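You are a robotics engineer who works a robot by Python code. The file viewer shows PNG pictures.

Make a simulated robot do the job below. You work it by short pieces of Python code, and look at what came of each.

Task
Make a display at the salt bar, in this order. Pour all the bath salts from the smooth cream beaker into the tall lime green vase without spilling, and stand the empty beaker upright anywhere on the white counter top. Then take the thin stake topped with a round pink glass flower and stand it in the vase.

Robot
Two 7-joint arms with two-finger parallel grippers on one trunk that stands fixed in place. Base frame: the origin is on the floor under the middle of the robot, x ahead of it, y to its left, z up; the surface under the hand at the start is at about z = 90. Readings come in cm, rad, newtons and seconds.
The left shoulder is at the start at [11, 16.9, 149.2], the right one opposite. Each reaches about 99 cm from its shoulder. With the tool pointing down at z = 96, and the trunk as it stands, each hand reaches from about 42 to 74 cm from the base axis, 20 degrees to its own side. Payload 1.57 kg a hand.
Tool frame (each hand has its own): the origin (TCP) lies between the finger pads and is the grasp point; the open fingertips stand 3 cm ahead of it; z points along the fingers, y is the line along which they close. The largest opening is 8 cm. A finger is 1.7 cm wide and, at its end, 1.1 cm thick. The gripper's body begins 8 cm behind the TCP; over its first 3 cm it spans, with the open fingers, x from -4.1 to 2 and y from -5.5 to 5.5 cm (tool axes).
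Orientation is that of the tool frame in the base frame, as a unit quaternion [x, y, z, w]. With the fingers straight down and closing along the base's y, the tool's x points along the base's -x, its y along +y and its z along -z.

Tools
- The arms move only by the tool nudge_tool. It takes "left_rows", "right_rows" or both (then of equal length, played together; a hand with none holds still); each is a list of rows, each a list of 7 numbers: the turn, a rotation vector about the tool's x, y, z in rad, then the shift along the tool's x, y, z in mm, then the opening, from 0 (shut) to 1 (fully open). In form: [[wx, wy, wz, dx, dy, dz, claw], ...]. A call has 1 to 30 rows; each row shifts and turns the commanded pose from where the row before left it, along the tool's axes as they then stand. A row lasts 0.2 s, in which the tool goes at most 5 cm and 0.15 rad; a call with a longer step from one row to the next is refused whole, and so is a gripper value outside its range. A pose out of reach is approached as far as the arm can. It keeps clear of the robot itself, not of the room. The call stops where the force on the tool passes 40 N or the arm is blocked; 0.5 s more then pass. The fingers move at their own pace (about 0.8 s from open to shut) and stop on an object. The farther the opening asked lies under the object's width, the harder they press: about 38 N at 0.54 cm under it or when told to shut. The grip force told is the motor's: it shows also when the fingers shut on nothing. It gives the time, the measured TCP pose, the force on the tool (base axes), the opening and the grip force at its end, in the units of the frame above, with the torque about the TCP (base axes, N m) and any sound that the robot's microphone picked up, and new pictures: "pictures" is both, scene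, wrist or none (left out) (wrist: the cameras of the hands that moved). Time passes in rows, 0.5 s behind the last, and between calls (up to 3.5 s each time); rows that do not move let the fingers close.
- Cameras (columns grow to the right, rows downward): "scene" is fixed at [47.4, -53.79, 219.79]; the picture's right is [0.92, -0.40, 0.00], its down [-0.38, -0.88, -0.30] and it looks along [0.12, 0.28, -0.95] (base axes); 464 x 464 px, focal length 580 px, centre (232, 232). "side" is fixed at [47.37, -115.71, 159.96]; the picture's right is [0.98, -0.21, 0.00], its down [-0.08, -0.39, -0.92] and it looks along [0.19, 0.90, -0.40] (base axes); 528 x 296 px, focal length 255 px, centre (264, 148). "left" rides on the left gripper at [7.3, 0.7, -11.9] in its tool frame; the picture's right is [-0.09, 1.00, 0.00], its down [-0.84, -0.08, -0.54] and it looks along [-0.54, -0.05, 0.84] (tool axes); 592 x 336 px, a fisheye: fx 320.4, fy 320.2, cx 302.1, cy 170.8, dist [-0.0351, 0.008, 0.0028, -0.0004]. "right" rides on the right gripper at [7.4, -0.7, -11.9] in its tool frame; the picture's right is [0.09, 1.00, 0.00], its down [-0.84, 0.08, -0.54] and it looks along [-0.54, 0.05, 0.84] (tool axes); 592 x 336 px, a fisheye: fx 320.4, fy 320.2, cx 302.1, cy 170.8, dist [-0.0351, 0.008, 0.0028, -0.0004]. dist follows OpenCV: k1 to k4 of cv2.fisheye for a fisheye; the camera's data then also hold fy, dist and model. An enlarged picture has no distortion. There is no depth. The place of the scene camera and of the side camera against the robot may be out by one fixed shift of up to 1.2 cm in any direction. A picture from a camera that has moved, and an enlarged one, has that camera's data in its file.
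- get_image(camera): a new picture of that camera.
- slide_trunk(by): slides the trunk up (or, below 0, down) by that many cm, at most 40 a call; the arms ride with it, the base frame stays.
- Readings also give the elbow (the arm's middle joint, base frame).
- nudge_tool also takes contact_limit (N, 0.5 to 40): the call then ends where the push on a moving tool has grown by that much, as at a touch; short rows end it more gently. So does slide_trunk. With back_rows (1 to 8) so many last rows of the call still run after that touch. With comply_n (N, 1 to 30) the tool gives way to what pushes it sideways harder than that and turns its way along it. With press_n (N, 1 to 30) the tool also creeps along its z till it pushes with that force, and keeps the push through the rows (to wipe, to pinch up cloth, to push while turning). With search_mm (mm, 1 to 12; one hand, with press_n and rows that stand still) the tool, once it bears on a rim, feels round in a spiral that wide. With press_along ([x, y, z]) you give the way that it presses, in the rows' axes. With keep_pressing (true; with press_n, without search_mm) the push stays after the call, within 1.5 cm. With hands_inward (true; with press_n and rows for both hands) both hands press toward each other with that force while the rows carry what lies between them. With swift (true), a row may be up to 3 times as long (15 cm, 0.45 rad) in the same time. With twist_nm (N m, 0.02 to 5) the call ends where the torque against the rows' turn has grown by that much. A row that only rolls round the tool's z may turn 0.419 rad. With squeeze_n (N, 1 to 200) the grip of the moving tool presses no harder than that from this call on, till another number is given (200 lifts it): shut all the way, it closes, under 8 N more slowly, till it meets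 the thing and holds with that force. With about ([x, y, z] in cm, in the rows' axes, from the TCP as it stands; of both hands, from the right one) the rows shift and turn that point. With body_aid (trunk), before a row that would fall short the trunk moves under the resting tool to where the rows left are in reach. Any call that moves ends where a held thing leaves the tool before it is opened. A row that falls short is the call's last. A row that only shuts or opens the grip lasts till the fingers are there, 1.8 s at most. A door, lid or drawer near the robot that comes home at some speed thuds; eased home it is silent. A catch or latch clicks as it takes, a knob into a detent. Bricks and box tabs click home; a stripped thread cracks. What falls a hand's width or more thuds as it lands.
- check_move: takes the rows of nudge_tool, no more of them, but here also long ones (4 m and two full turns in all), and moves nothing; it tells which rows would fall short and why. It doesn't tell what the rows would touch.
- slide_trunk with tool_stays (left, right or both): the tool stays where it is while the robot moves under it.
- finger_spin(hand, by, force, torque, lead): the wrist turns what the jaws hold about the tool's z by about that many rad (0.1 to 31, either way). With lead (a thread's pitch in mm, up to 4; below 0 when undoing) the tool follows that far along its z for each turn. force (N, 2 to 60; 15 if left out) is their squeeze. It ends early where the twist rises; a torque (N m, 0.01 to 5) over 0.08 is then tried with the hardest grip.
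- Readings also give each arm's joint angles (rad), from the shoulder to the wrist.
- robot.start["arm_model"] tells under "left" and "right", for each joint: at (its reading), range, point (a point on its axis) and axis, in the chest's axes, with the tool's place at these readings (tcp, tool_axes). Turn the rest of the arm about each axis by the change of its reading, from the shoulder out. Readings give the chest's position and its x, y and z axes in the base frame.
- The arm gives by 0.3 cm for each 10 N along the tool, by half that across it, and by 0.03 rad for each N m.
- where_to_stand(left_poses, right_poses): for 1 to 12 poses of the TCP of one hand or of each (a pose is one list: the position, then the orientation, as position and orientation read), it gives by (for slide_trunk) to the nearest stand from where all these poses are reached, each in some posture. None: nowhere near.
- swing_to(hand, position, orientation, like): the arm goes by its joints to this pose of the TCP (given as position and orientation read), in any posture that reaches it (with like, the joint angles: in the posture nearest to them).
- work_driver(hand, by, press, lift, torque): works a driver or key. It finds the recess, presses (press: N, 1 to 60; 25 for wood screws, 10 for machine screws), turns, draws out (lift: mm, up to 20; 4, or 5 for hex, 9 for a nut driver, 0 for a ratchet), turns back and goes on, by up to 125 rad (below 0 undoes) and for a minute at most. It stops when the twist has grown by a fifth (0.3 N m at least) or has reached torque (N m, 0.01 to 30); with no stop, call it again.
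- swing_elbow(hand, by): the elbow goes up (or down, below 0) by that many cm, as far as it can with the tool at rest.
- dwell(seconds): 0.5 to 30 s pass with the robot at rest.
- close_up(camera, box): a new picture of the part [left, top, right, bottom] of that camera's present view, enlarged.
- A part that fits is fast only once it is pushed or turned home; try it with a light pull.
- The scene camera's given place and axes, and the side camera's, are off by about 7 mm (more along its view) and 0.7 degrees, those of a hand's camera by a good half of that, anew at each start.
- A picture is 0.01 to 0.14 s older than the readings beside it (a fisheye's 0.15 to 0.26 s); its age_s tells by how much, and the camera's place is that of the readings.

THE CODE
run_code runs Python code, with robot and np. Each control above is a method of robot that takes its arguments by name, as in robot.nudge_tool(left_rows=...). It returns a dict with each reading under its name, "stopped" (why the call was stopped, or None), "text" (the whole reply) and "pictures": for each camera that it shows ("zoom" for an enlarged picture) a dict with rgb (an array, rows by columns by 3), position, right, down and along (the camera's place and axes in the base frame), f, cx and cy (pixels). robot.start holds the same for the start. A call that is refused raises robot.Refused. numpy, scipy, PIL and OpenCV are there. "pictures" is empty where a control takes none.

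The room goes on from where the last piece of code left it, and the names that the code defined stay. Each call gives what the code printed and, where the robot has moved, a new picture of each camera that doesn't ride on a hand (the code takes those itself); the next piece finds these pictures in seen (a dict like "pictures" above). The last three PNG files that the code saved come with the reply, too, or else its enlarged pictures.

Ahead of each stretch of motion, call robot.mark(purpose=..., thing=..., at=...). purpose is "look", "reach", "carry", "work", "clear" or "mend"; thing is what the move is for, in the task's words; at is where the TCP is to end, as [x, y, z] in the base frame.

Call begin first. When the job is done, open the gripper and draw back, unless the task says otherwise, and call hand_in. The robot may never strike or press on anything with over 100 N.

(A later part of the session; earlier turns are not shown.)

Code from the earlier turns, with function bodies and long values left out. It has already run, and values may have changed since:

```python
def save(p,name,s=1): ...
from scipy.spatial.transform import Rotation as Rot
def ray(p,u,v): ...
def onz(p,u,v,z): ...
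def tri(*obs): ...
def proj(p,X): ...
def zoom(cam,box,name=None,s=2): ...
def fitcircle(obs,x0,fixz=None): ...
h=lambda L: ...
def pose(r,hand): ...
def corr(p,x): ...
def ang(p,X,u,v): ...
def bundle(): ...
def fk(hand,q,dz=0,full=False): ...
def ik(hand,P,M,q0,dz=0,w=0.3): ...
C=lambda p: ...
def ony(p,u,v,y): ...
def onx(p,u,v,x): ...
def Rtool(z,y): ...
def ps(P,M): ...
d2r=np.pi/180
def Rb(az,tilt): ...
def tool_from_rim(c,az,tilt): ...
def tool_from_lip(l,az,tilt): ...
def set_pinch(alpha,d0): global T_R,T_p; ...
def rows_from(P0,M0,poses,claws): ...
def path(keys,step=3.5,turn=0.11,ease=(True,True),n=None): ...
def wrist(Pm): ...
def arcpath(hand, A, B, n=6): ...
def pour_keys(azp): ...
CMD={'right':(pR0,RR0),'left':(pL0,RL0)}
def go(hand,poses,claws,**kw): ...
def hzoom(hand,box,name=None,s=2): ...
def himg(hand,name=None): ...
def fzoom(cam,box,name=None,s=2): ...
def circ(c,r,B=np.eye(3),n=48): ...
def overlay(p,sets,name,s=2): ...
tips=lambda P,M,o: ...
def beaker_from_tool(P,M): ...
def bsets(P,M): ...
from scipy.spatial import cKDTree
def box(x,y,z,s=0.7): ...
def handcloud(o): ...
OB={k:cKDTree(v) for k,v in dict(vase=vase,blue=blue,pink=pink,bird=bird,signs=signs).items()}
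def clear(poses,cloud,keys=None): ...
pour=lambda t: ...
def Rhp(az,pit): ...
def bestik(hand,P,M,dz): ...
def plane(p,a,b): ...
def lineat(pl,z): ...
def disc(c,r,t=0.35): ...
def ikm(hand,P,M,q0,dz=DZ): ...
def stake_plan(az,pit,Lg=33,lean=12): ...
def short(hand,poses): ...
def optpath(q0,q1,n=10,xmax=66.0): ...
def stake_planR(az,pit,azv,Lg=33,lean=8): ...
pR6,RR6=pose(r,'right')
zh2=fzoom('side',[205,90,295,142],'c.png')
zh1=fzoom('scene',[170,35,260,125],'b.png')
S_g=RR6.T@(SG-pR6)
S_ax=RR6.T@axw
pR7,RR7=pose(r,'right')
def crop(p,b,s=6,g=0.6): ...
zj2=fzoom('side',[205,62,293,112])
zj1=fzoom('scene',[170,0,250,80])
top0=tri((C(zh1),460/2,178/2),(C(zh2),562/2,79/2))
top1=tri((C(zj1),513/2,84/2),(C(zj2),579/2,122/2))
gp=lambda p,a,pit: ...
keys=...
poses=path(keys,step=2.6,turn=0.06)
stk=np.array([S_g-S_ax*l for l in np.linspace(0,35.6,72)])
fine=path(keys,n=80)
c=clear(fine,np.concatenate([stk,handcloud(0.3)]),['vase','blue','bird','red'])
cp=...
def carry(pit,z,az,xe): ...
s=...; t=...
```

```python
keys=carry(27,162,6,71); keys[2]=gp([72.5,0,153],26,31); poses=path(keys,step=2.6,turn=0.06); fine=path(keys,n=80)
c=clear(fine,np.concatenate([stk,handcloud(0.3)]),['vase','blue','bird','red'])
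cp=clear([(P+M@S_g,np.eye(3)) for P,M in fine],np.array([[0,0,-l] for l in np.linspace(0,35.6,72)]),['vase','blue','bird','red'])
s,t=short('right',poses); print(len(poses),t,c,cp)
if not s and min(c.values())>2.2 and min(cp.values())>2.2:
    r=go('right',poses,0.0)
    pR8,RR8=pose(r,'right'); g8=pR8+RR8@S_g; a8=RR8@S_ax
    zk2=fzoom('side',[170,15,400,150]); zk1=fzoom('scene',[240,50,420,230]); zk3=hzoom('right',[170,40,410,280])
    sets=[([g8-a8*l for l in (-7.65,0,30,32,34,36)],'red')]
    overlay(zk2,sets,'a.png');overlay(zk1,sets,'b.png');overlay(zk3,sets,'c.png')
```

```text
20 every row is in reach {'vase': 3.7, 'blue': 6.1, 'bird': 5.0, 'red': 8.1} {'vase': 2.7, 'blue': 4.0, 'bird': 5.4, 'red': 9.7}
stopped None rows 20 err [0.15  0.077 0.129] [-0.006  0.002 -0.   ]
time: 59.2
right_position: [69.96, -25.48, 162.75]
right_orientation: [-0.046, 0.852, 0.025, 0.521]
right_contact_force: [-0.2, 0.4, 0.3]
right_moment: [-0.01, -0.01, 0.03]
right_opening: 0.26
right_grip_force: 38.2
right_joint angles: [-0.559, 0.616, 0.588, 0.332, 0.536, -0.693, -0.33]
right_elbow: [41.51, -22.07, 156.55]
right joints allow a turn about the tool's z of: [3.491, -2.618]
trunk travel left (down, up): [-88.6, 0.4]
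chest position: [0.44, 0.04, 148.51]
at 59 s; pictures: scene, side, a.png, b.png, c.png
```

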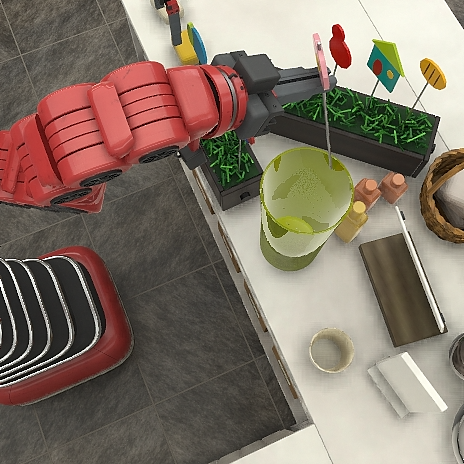

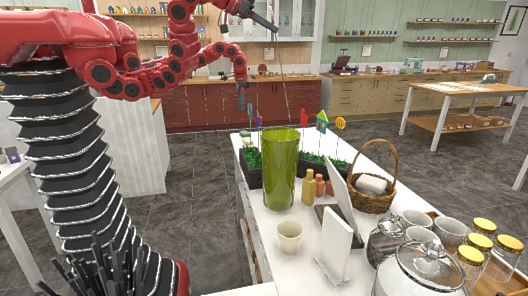

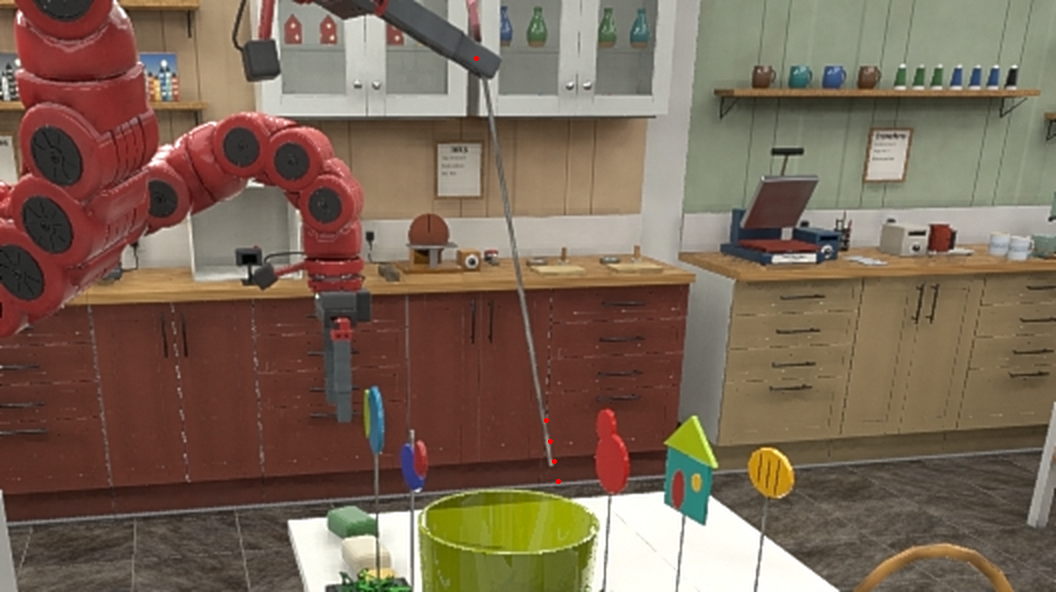

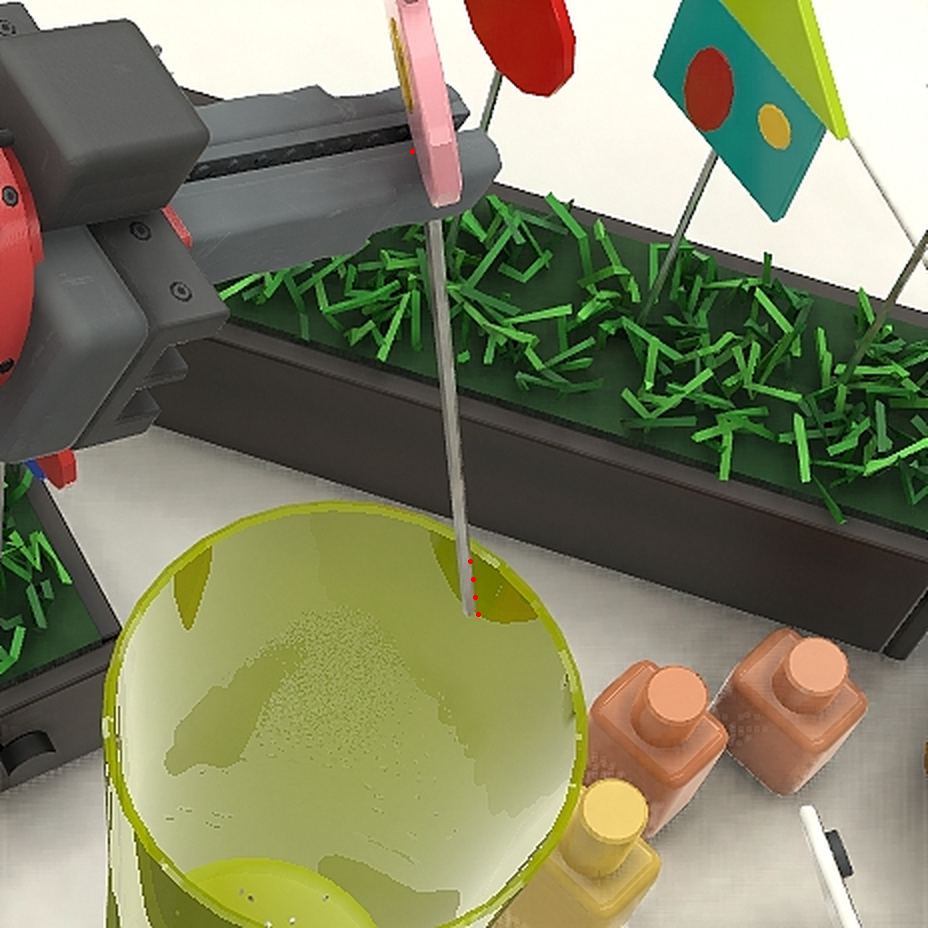

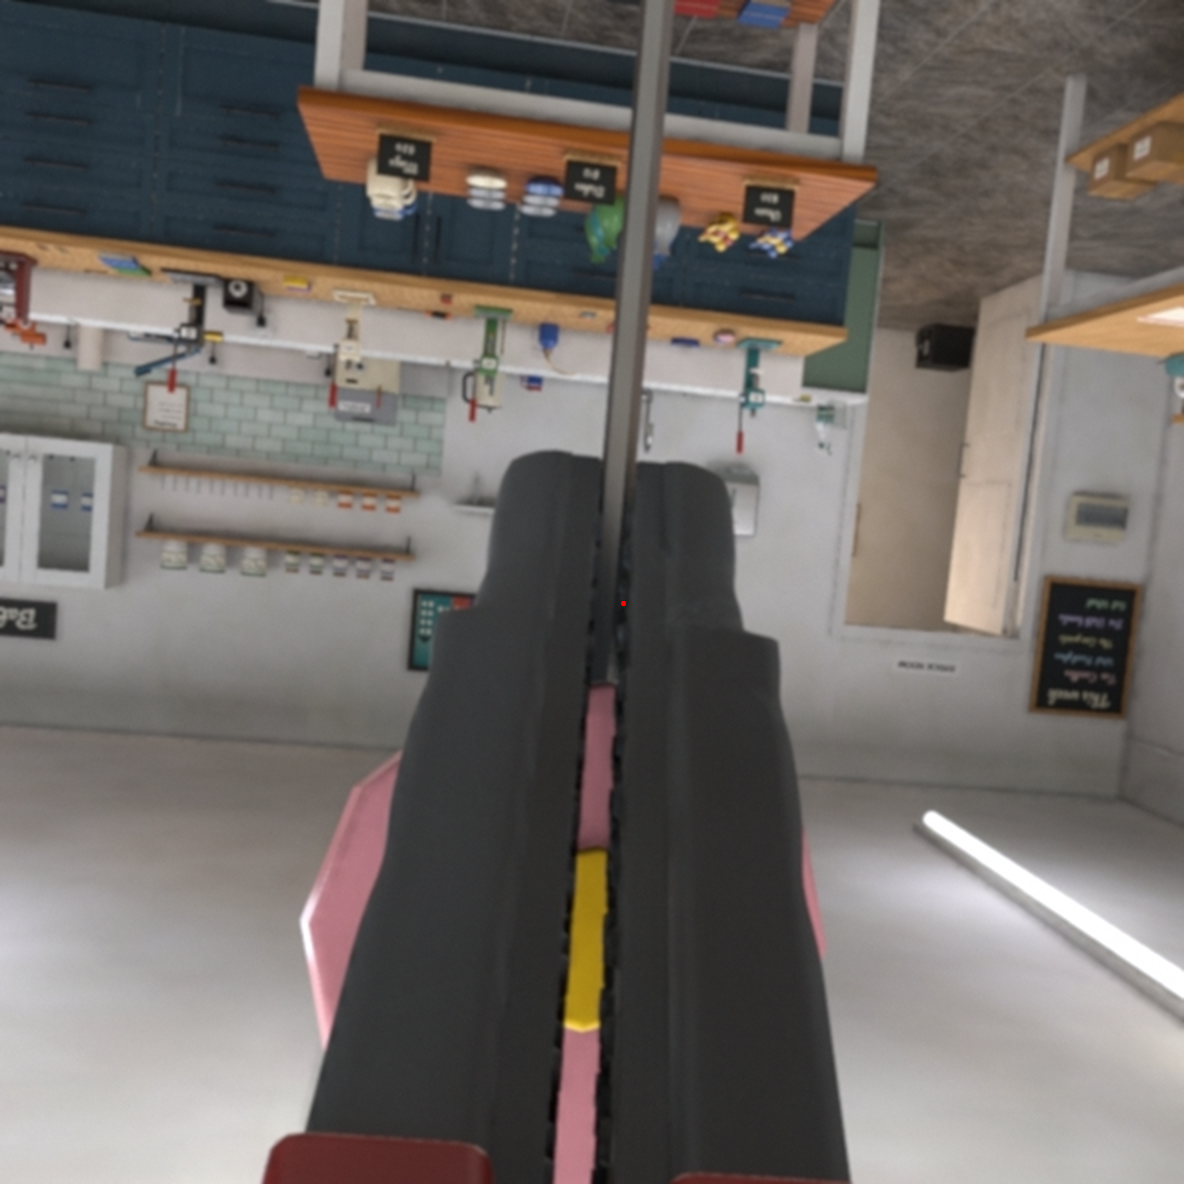

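```python
tip=tri((C(zk1),469/2,614/2),(C(zk2),552/2,465/2)); print(tip)
S_tip=RR8.T@(tip[0]-pR8); S_top=RR7.T@(top1[0]-pR7); LS=np.linalg.norm(S_top-S_tip); S_ax2=(S_top-S_tip)/LS; print(S_tip,LS,S_ax2)
stk=np.array([S_tip+S_ax2*l for l in np.linspace(0,LS,86)])
def bytip(tp,az,lean,laz=0):
    M=Rhp(az,40); a=M@S_ax2; b=np.array([np.sin(lean*d2r)*np.cos(laz*d2r),np.sin(lean*d2r)*np.sin(laz*d2r),np.cos(lean*d2r)])
    v=np.cross(a,b); M=Rot.from_rotvec(v/np.linalg.norm(v)*np.arccos(a@b)).as_matrix()@M
    return np.array(tp,float)-M@S_tip,M
TP=np.array([75.0,-25.5,90.5])
hc=handcloud(1.6); fing=hc[hc[:,2]>-7.7]; rest=hc[hc[:,2]<=-7.7]
for az,laz in ((0,0),(0,30),(0,45),(-10,30)):
  for lean in (8,9,10):
    F_=bytip(TP,az,lean,laz); print(az,laz,lean,F_[0],'fing',clear([F_],fing,['vase']),'rest',clear([F_],rest,['vase','blue']),'stem',clear([F_],stk,['vase']))
```

```text
(array([ 78.951, -24.846, 128.922]), [0.027028394109881736, 0.027028394109874686])
[26.002 -0.128 23.441] 41.84064394216745 [-0.768  0.006 -0.64 ]
0 0 8 [ 78.518 -25.581 125.331] fing {'vase': 1.6} rest {'vase': 4.0, 'blue': 8.3} stem {'vase': 3.5}
0 0 9 [ 79.126 -25.581 125.264] fing {'vase': 1.1} rest {'vase': 3.7, 'blue': 8.5} stem {'vase': 2.9}
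0 0 10 [ 79.732 -25.581 125.187] fing {'vase': 0.6} rest {'vase': 3.5, 'blue': 8.8} stem {'vase': 2.3}
0 30 8 [ 77.863 -23.141 125.311] fing {'vase': 1.6} rest {'vase': 4.3, 'blue': 5.6} stem {'vase': 3.7}
0 30 9 [ 78.389 -22.838 125.242] fing {'vase': 1.0} rest {'vase': 4.1, 'blue': 5.5} stem {'vase': 3.1}
0 30 10 [ 78.913 -22.535 125.162] fing {'vase': 0.5} rest {'vase': 3.8, 'blue': 5.4} stem {'vase': 2.5}
0 45 8 [ 77.086 -22.132 125.284] fing {'vase': 1.5} rest {'vase': 4.7, 'blue': 4.4} stem {'vase': 3.8}
0 45 9 [ 77.515 -21.703 125.211] fing {'vase': 1.0} rest {'vase': 4.5, 'blue': 4.0} stem {'vase': 3.2}
0 45 10 [ 77.943 -21.275 125.128] fing {'vase': 0.4} rest {'vase': 4.3, 'blue': 3.7} stem {'vase': 2.6}
-10 30 8 [ 77.869 -22.904 125.294] fing {'vase': 1.5} rest {'vase': 4.5, 'blue': 4.6} stem {'vase': 3.7}
-10 30 9 [ 78.394 -22.6   125.223] fing {'vase': 0.9} rest {'vase': 4.3, 'blue': 4.6} stem {'vase': 3.1}
-10 30 10 [ 78.918 -22.298 125.141] fing {'vase': 0.4} rest {'vase': 4.1, 'blue': 4.4} stem {'vase': 2.5}
at 59 s; pictures: none, as the robot has not moved
```

```python
keys=[CMD['right'],bytip([77.5,-25.1,119],4,-7.5),bytip([76,-25.4,105],1.5,1),bytip([75.0,-25.5,93.5],0,8.3)]
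poses=path(keys,step=2.6,turn=0.06); fine=path(keys,n=60)
low=[bytip([75.0,-25.5,z],0,l) for z,l in zip(np.linspace(93.15,90.1,14),np.minimum(9,np.linspace(8.5,10.5,14)))]
c=clear(fine,np.concatenate([stk,handcloud(0.3)]),['vase','blue']); s,t=short('right',poses+low[::3]); print(len(poses),t,c)
if not s and min(c.values())>1.5:
    robot.mark(purpose='carry',thing='pink flower stake into the vase',at=list(map(float,low[-1][0])))
    r=go('right',poses,0.0)
    if r['stopped'] is None: r=go('right',low,0.0,contact_limit=2.0)
    pR9,RR9=pose(r,'right'); print('tip',pR9+RR9@S_tip)
    zl2=fzoom('side',[225,95,335,160]); zl1=fzoom('scene',[240,125,390,275]); zl3=himg('right')
    sets=[([pR9+RR9@S_tip,pR9+RR9@S_top],'red')]
    overlay(zl2,sets,'a.png');overlay(zl1,sets,'b.png');overlay(zl3,[],'c.png')
```

```text
16 every row is in reach {'vase': 3.1, 'blue': 9.9}
stopped None rows 16 err [0.119 0.091 0.008] [-0.003 -0.001  0.   ]
time: 62.9
right_position: [78.82, -25.49, 128.32]
right_orientation: [0.001, 0.934, 0.001, 0.358]
right_contact_force: [0.8, 0.2, -1.4]
right_moment: [0.01, -0.01, -0.01]
right_opening: 0.26
right_grip_force: 37.9
right_joint angles: [-0.302, 0.353, 0.454, 0.316, 0.653, -0.557, -0.038]
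right_elbow: [45.2, -24.54, 136.48]
right joints allow a turn about the tool's z of: [3.142, -2.967]
trunk travel left (down, up): [-88.6, 0.4]
chest position: [0.55, 0.0, 148.55]
stopped stopped in row 13 (right hand): the force on the tool changed by as much as was asked; the commanded pose now lies on the row's line, as far along as the tool got rows 14 err [0.064 0.081 1.056] [-0.004  0.004  0.002]
time: 65.9
right_position: [79.19, -25.5, 125.92]
right_orientation: [0.0, 0.937, 0.001, 0.35]
right_contact_force: [0.0, 0.7, 1.3]
right_moment: [-0.04, -0.02, -0.05]
right_opening: 0.26
right_grip_force: 38.3
right_joint angles: [-0.305, 0.346, 0.44, 0.302, 0.628, -0.539, -0.059]
right_elbow: [45.64, -24.58, 134.93]
right joints allow a turn about the tool's z of: [3.142, -2.967]
trunk travel left (down, up): [-88.6, 0.4]
chest position: [0.55, -0.01, 148.55]
stopped in row 13 (right hand): the force on the tool changed by as much as was asked; the commanded pose now lies on the row's line, as far along as the tool got
tip [ 74.924 -25.566  91.172]
at 67 s; pictures: scene, side, a.png, b.png, c.png
```

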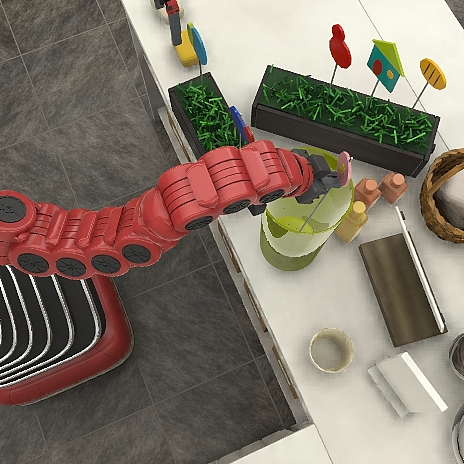

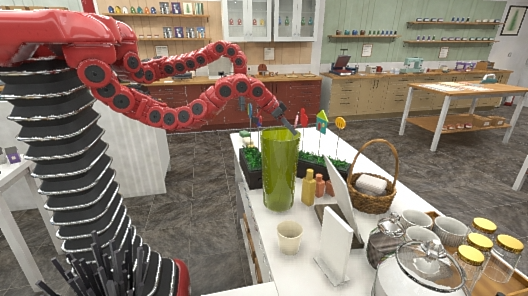

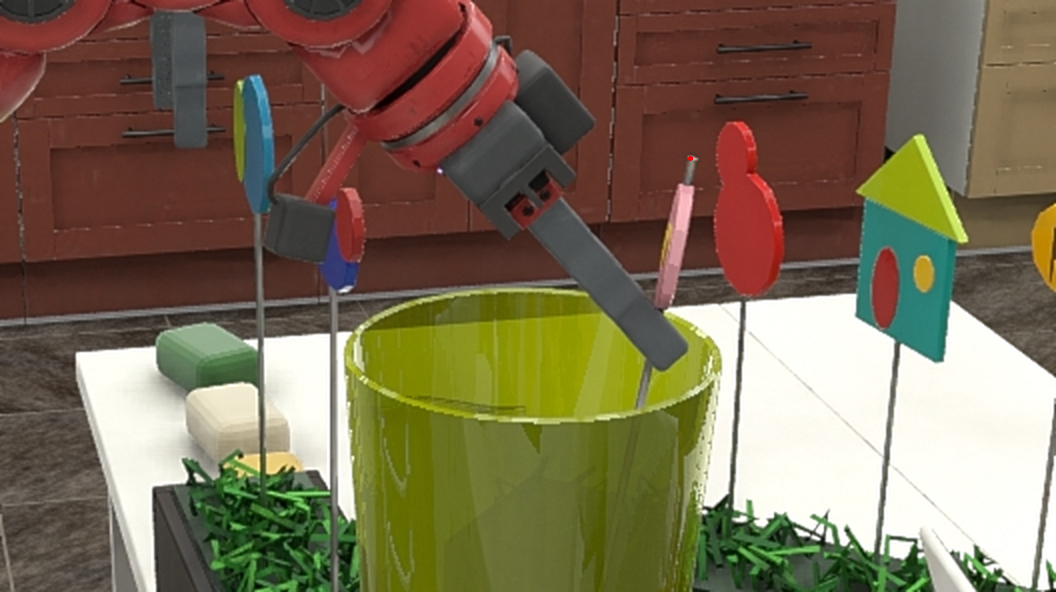

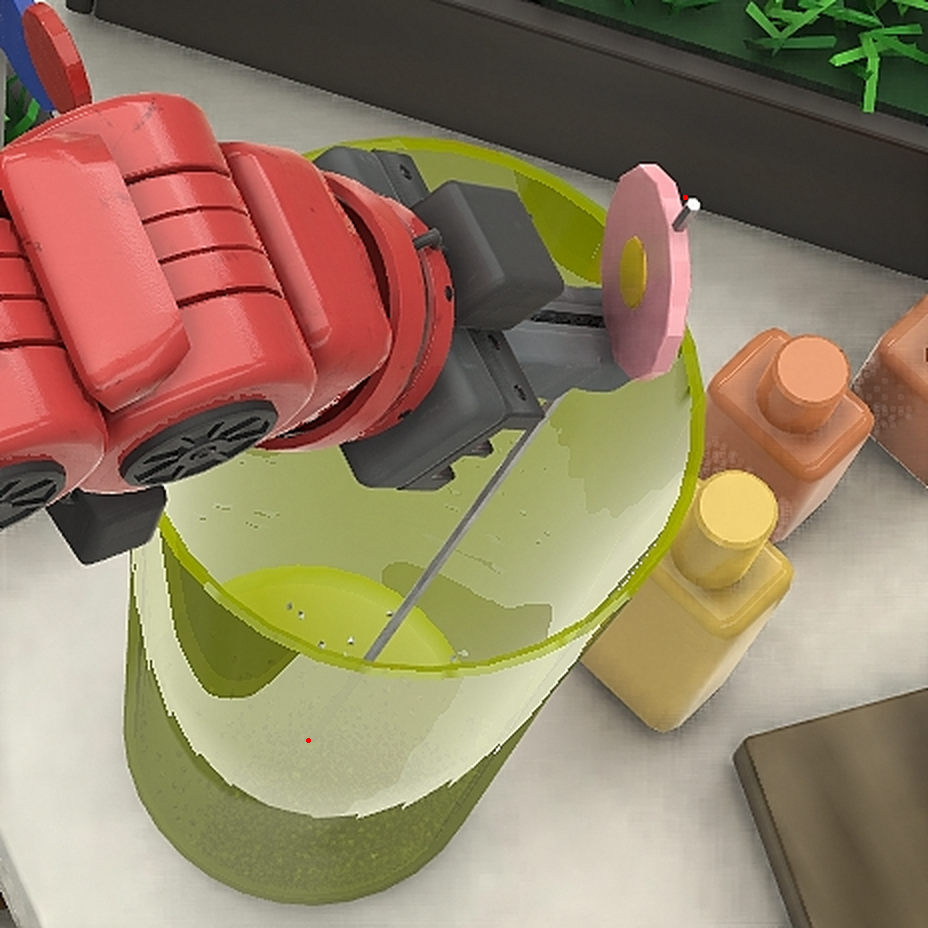

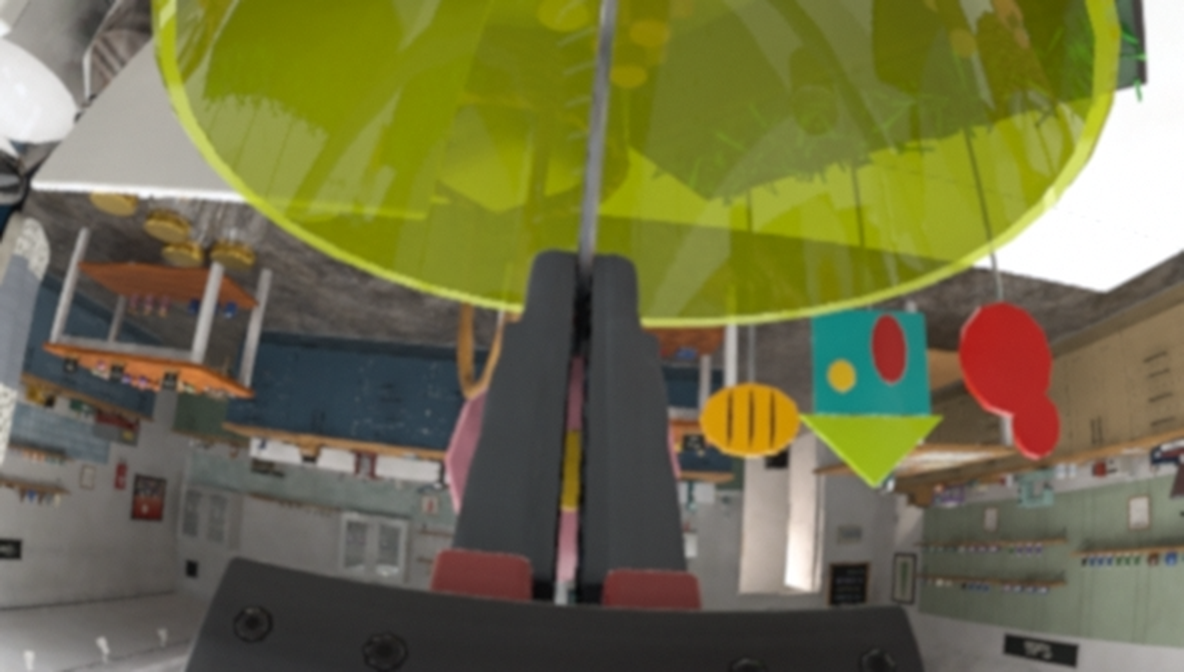

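```python
P,M=CMD['right']
END=(np.array([63.,-38,135.]),Rhp(-8,40))
robot.mark(purpose='clear',thing='pink flower stake',at=list(map(float,END[0])))
r=go('right',[(P,M)]*4,[0.16]*4)
zl2=fzoom('side',[225,95,335,160],'a.png'); zl1=fzoom('scene',[240,125,390,275],'b.png'); zl3=himg('right','c.png')
```

```text
stopped None rows 4 err [-0.05  0.05  0.01] [0. 0. 0.]
time: 68.7
right_position: [79.14, -25.45, 125.93]
right_orientation: [0.0, 0.937, 0.001, 0.35]
right_contact_force: [-0.2, -0.5, -0.7]
right_mean force: [0.28, -0.13, 0.05]
right_moment: [-0.02, 0.0, 0.02]
right_opening: 1.26
right_grip_force: 0.1
right_joint angles: [-0.305, 0.346, 0.44, 0.304, 0.628, -0.539, -0.058]
right_elbow: [45.53, -24.46, 134.84]
right joints allow a turn about the tool's z of: [3.142, -2.967]
trunk travel left (down, up): [-88.6, 0.4]
chest position: [0.53, -0.01, 148.55]
at 70 s; pictures: scene, side, a.png, b.png, c.png
```

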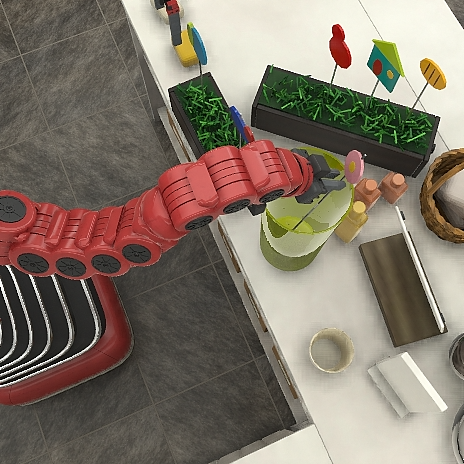

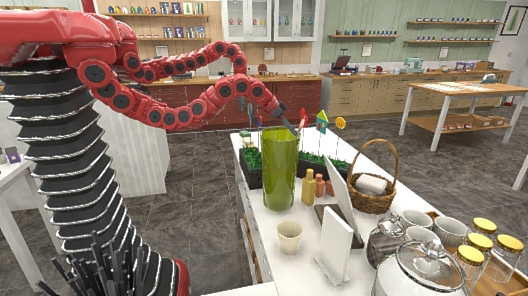

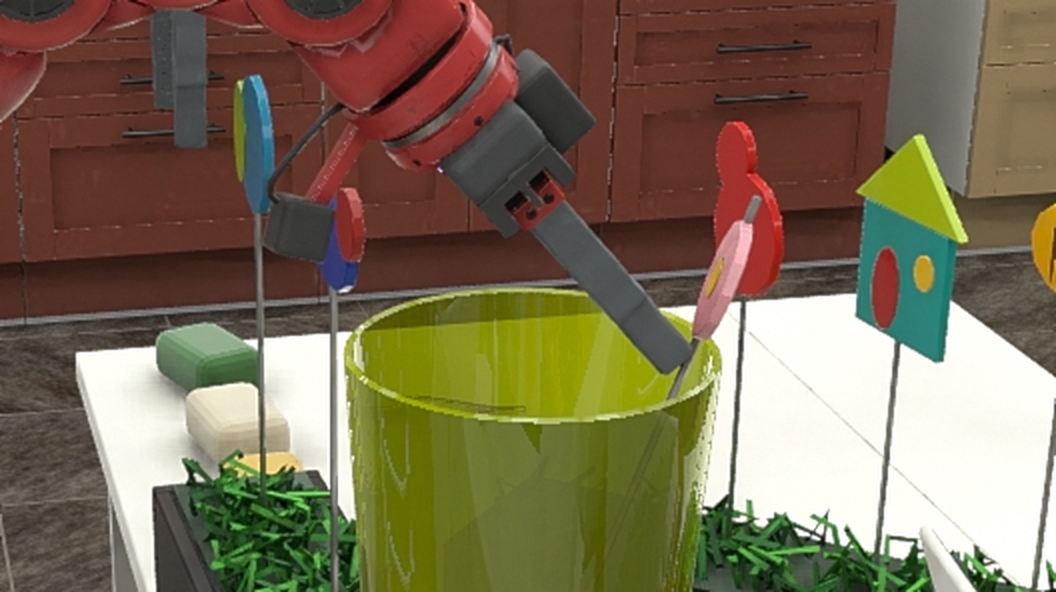

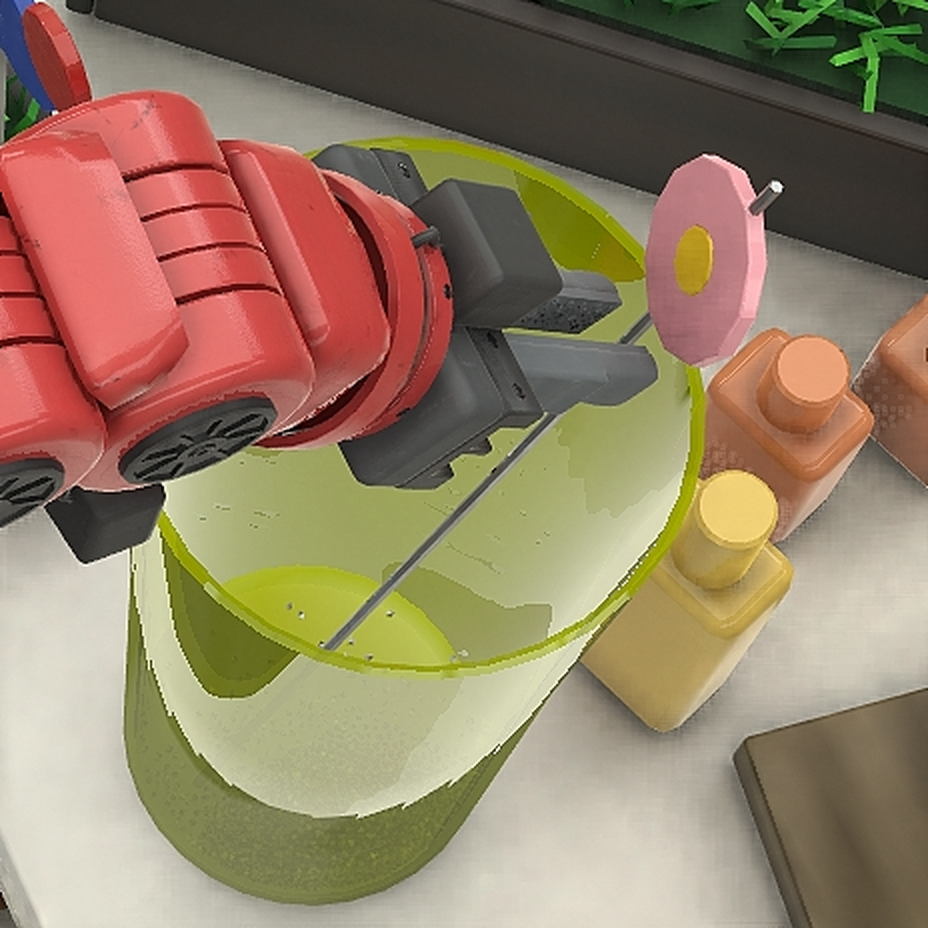

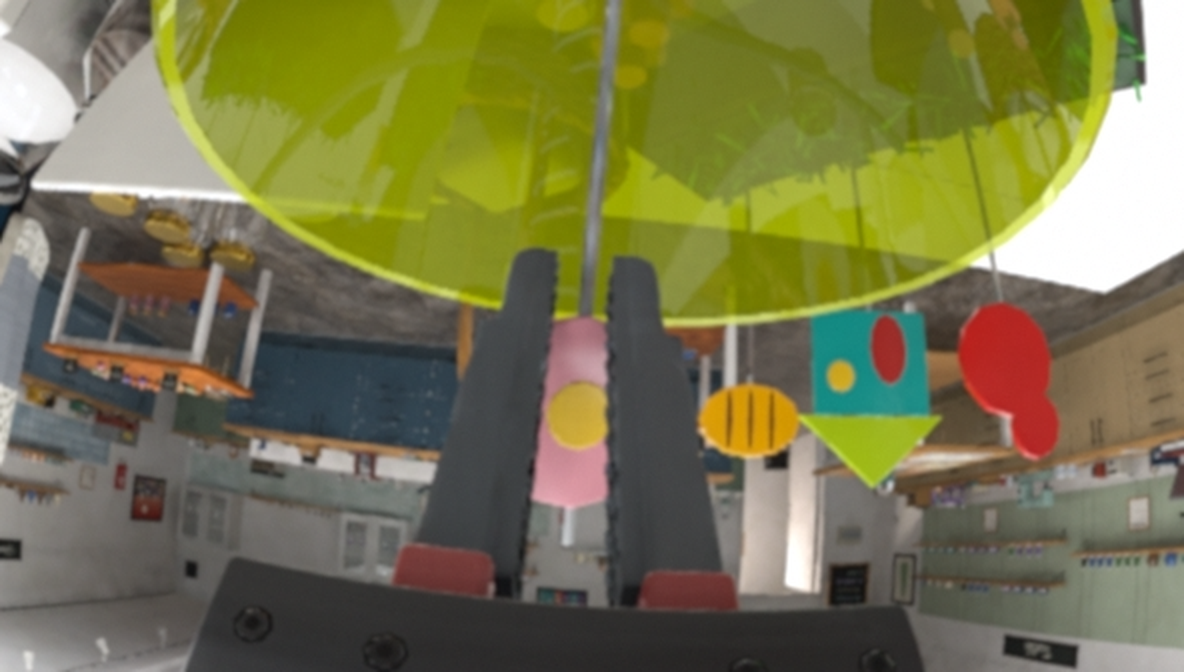

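```python
P,M=CMD['right']
ok=False
for END in [(np.array([64.,-38,134.]),Rhp(0,42)),(np.array([66.,-40,134.]),Rhp(0,42)),(np.array([68.,-42,134.]),Rhp(0,42))]:
    keys=[(P,M),(P+[-3.5,0,4.5],Rhp(0,47)),(np.array([71.,-29,133.3]),Rhp(0,44)),END]
    poses=path(keys,step=2.6); s,t=short('right',poses)
    claws=np.clip(np.linspace(-0.2,1.15,len(poses)),0.16,1)
    c=[min(clear([p],handcloud(8*o),['vase','blue','signs']).values()) for p,o in zip(poses,claws)]; print(t,c)
    if not s: ok=True; break
if ok:
    robot.mark(purpose='clear',thing='pink flower stake',at=list(map(float,END[0])))
    r=go('right',poses,claws)
    zm2=fzoom('side',[205,95,405,265],'a.png'); zm1=fzoom('scene',[240,125,390,275],'b.png'); zm3=fzoom('scene',[140,10,464,450],'c.png')
```

```text
every row is in reach [1.8, 3.4, 5.6, 7.1, 7.0, 6.6, 6.7, 7.1, 7.1, 7.4, 7.9, 8.2]
stopped None rows 12 err [-0.1  -0.01 -0.1 ] [ 0.002 -0.005 -0.005]
time: 72.6
right_position: [63.9, -38.01, 133.9]
right_orientation: [0.003, 0.913, 0.0, 0.409]
right_contact_force: [-0.4, -0.9, 0.2]
right_moment: [0.02, 0.03, -0.02]
right_opening: 8.01
right_grip_force: 0.1
right_joint angles: [0.414, 0.298, 0.468, 0.501, 1.307, -0.599, 0.173]
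right_elbow: [31.56, -41.32, 137.13]
right joints allow a turn about the tool's z of: [2.793, -3.142]
trunk travel left (down, up): [-88.6, 0.4]
chest position: [0.47, -0.17, 148.78]
at 73 s; pictures: scene, side, a.png, b.png, c.png
```

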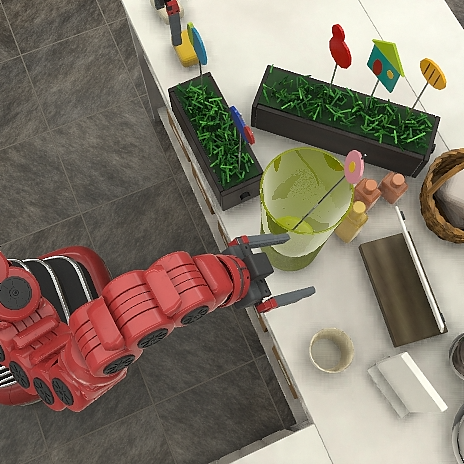

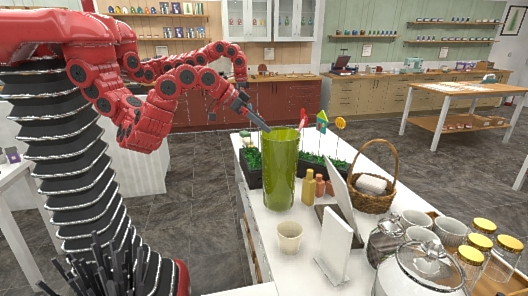

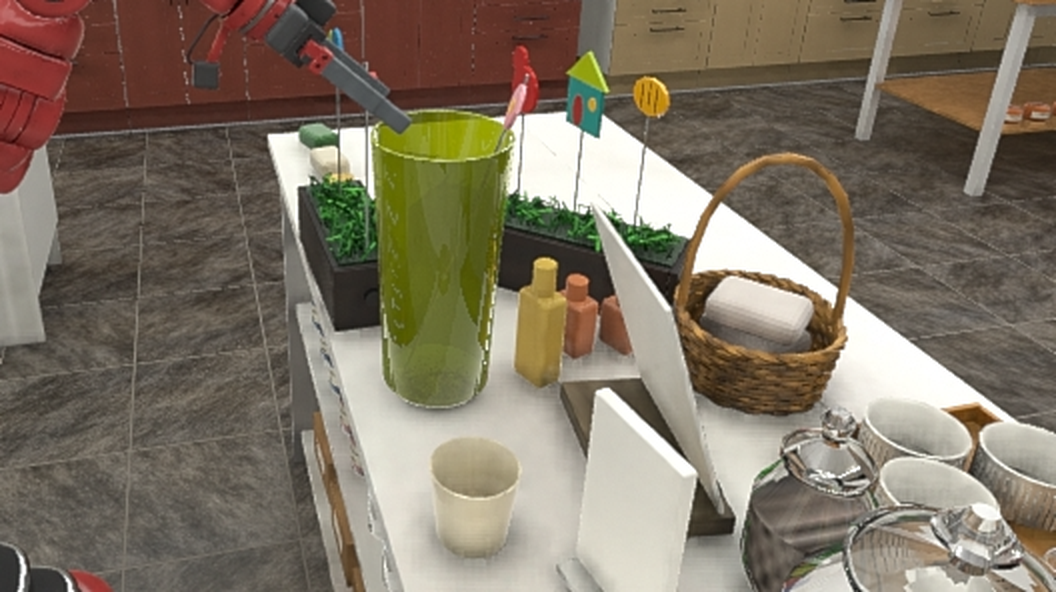

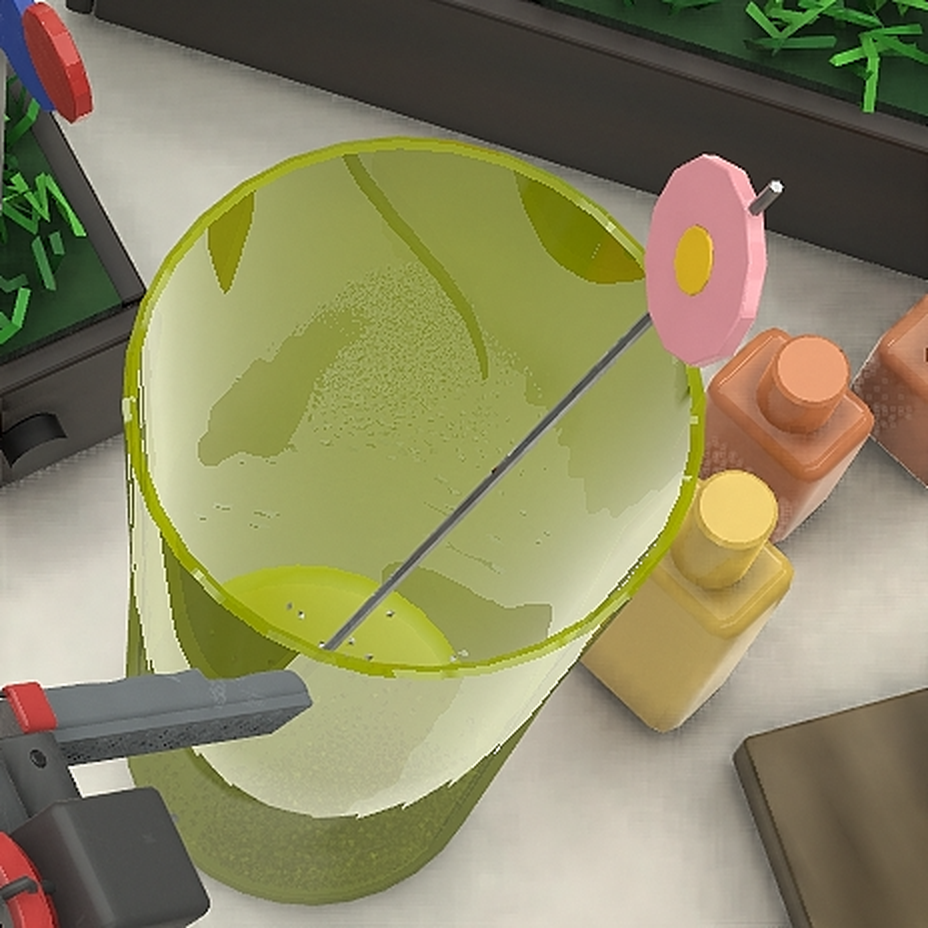

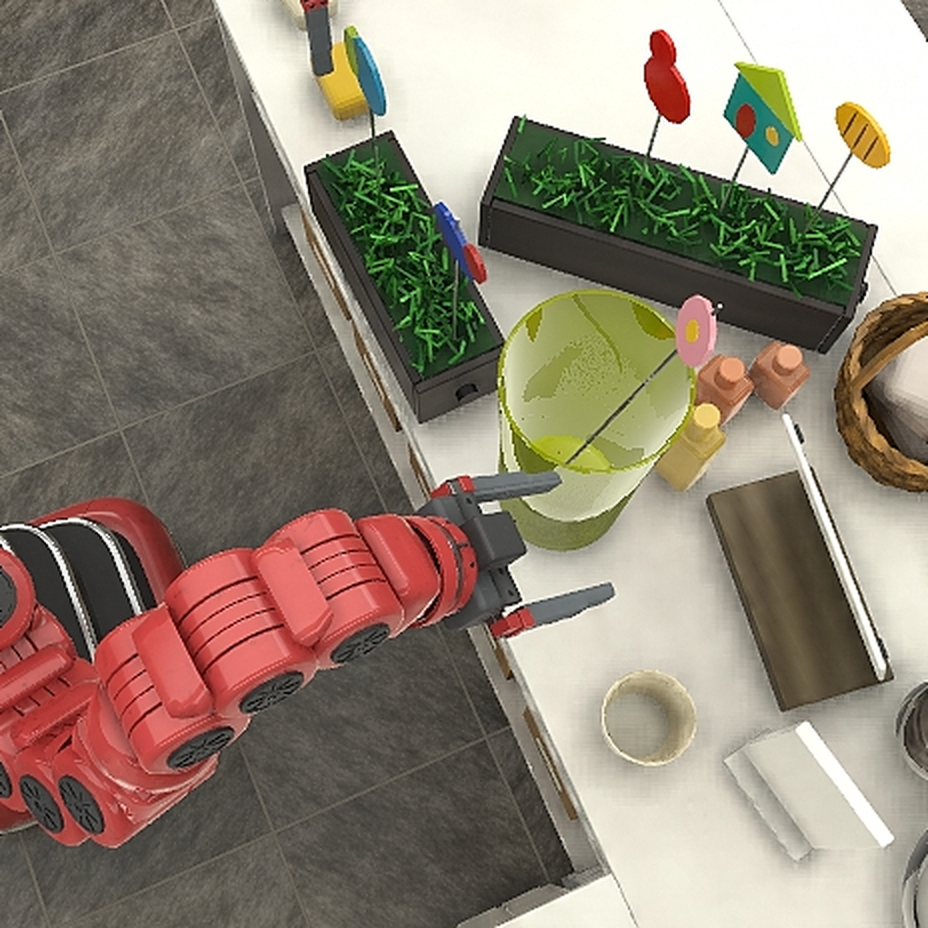

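```python
T=tri((C(zl1),776/2,187/2),(C(zl2),756/2,198/2))[0]
pl=[plane(zl1,(776,187),(330,647)),plane(zl2,(756,198),(670,398))]
a=lineat(pl,130)[0]-lineat(pl,100)[0]; a/=np.linalg.norm(a); print('top',T,'lean',np.degrees(np.arccos(a[2])),'tip',T-a*LS)
fzoom('scene',[270,290,400,420],'a.png'); fzoom('side',[225,165,345,235],'b.png'); fzoom('scene',[225,110,345,230],'c.png');
```

```text
top [ 84.783 -25.416 130.507] lean 20.782910890657647 tip [ 69.939 -25.672  91.389]
at 73 s; pictures: a.png, b.png, c.png
```

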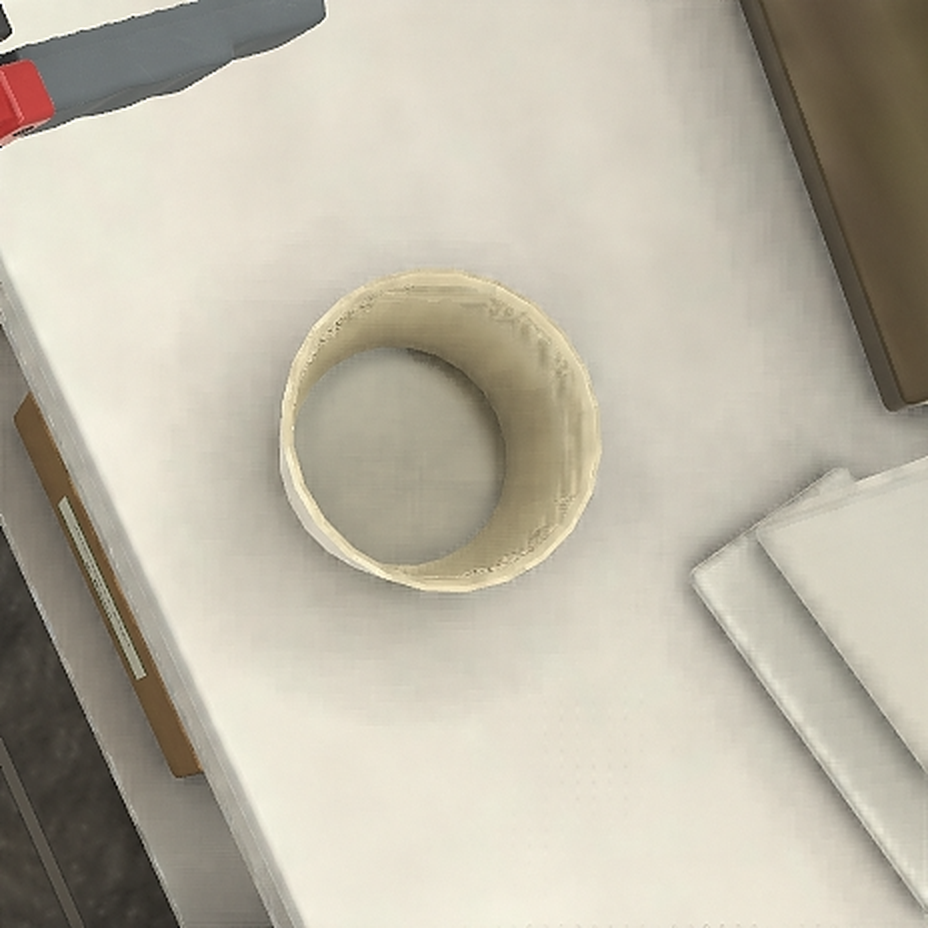

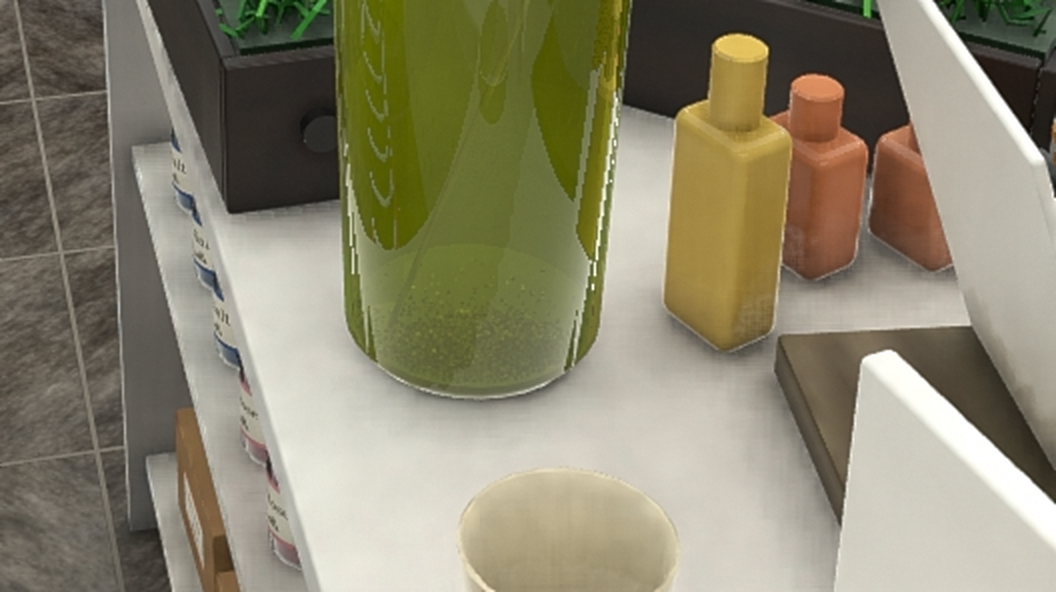

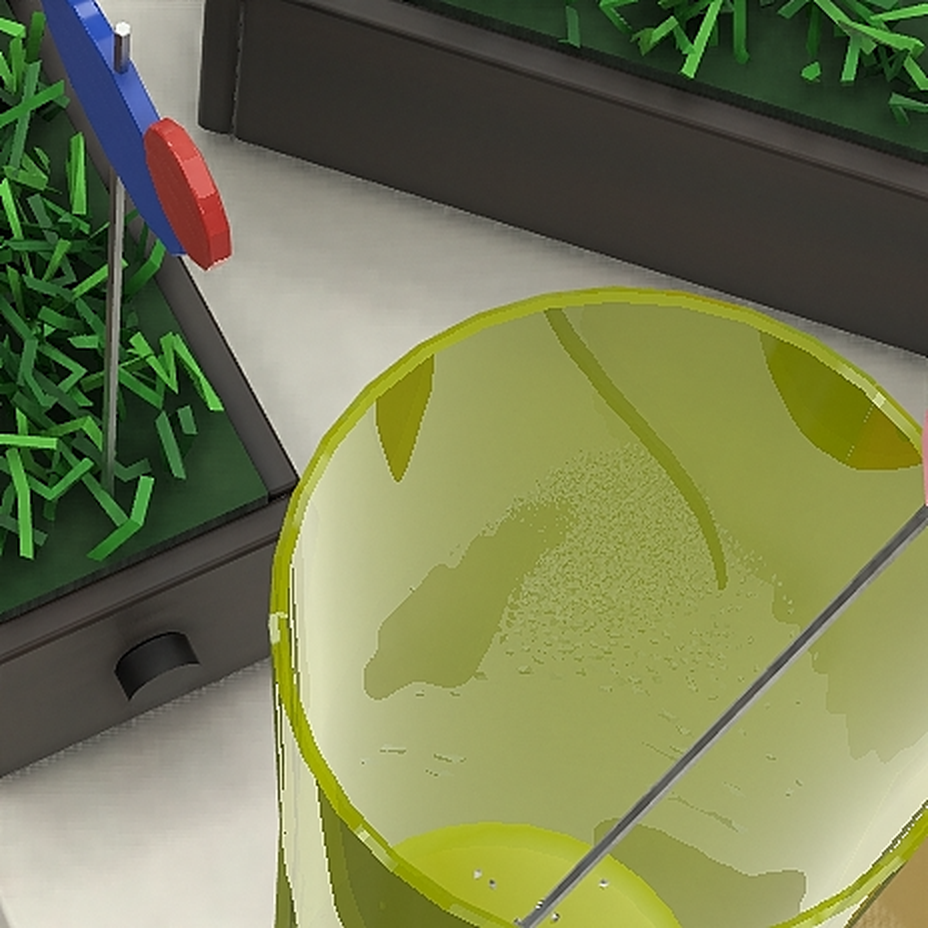

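Request:
hand_in()

```text
Handed in.
```

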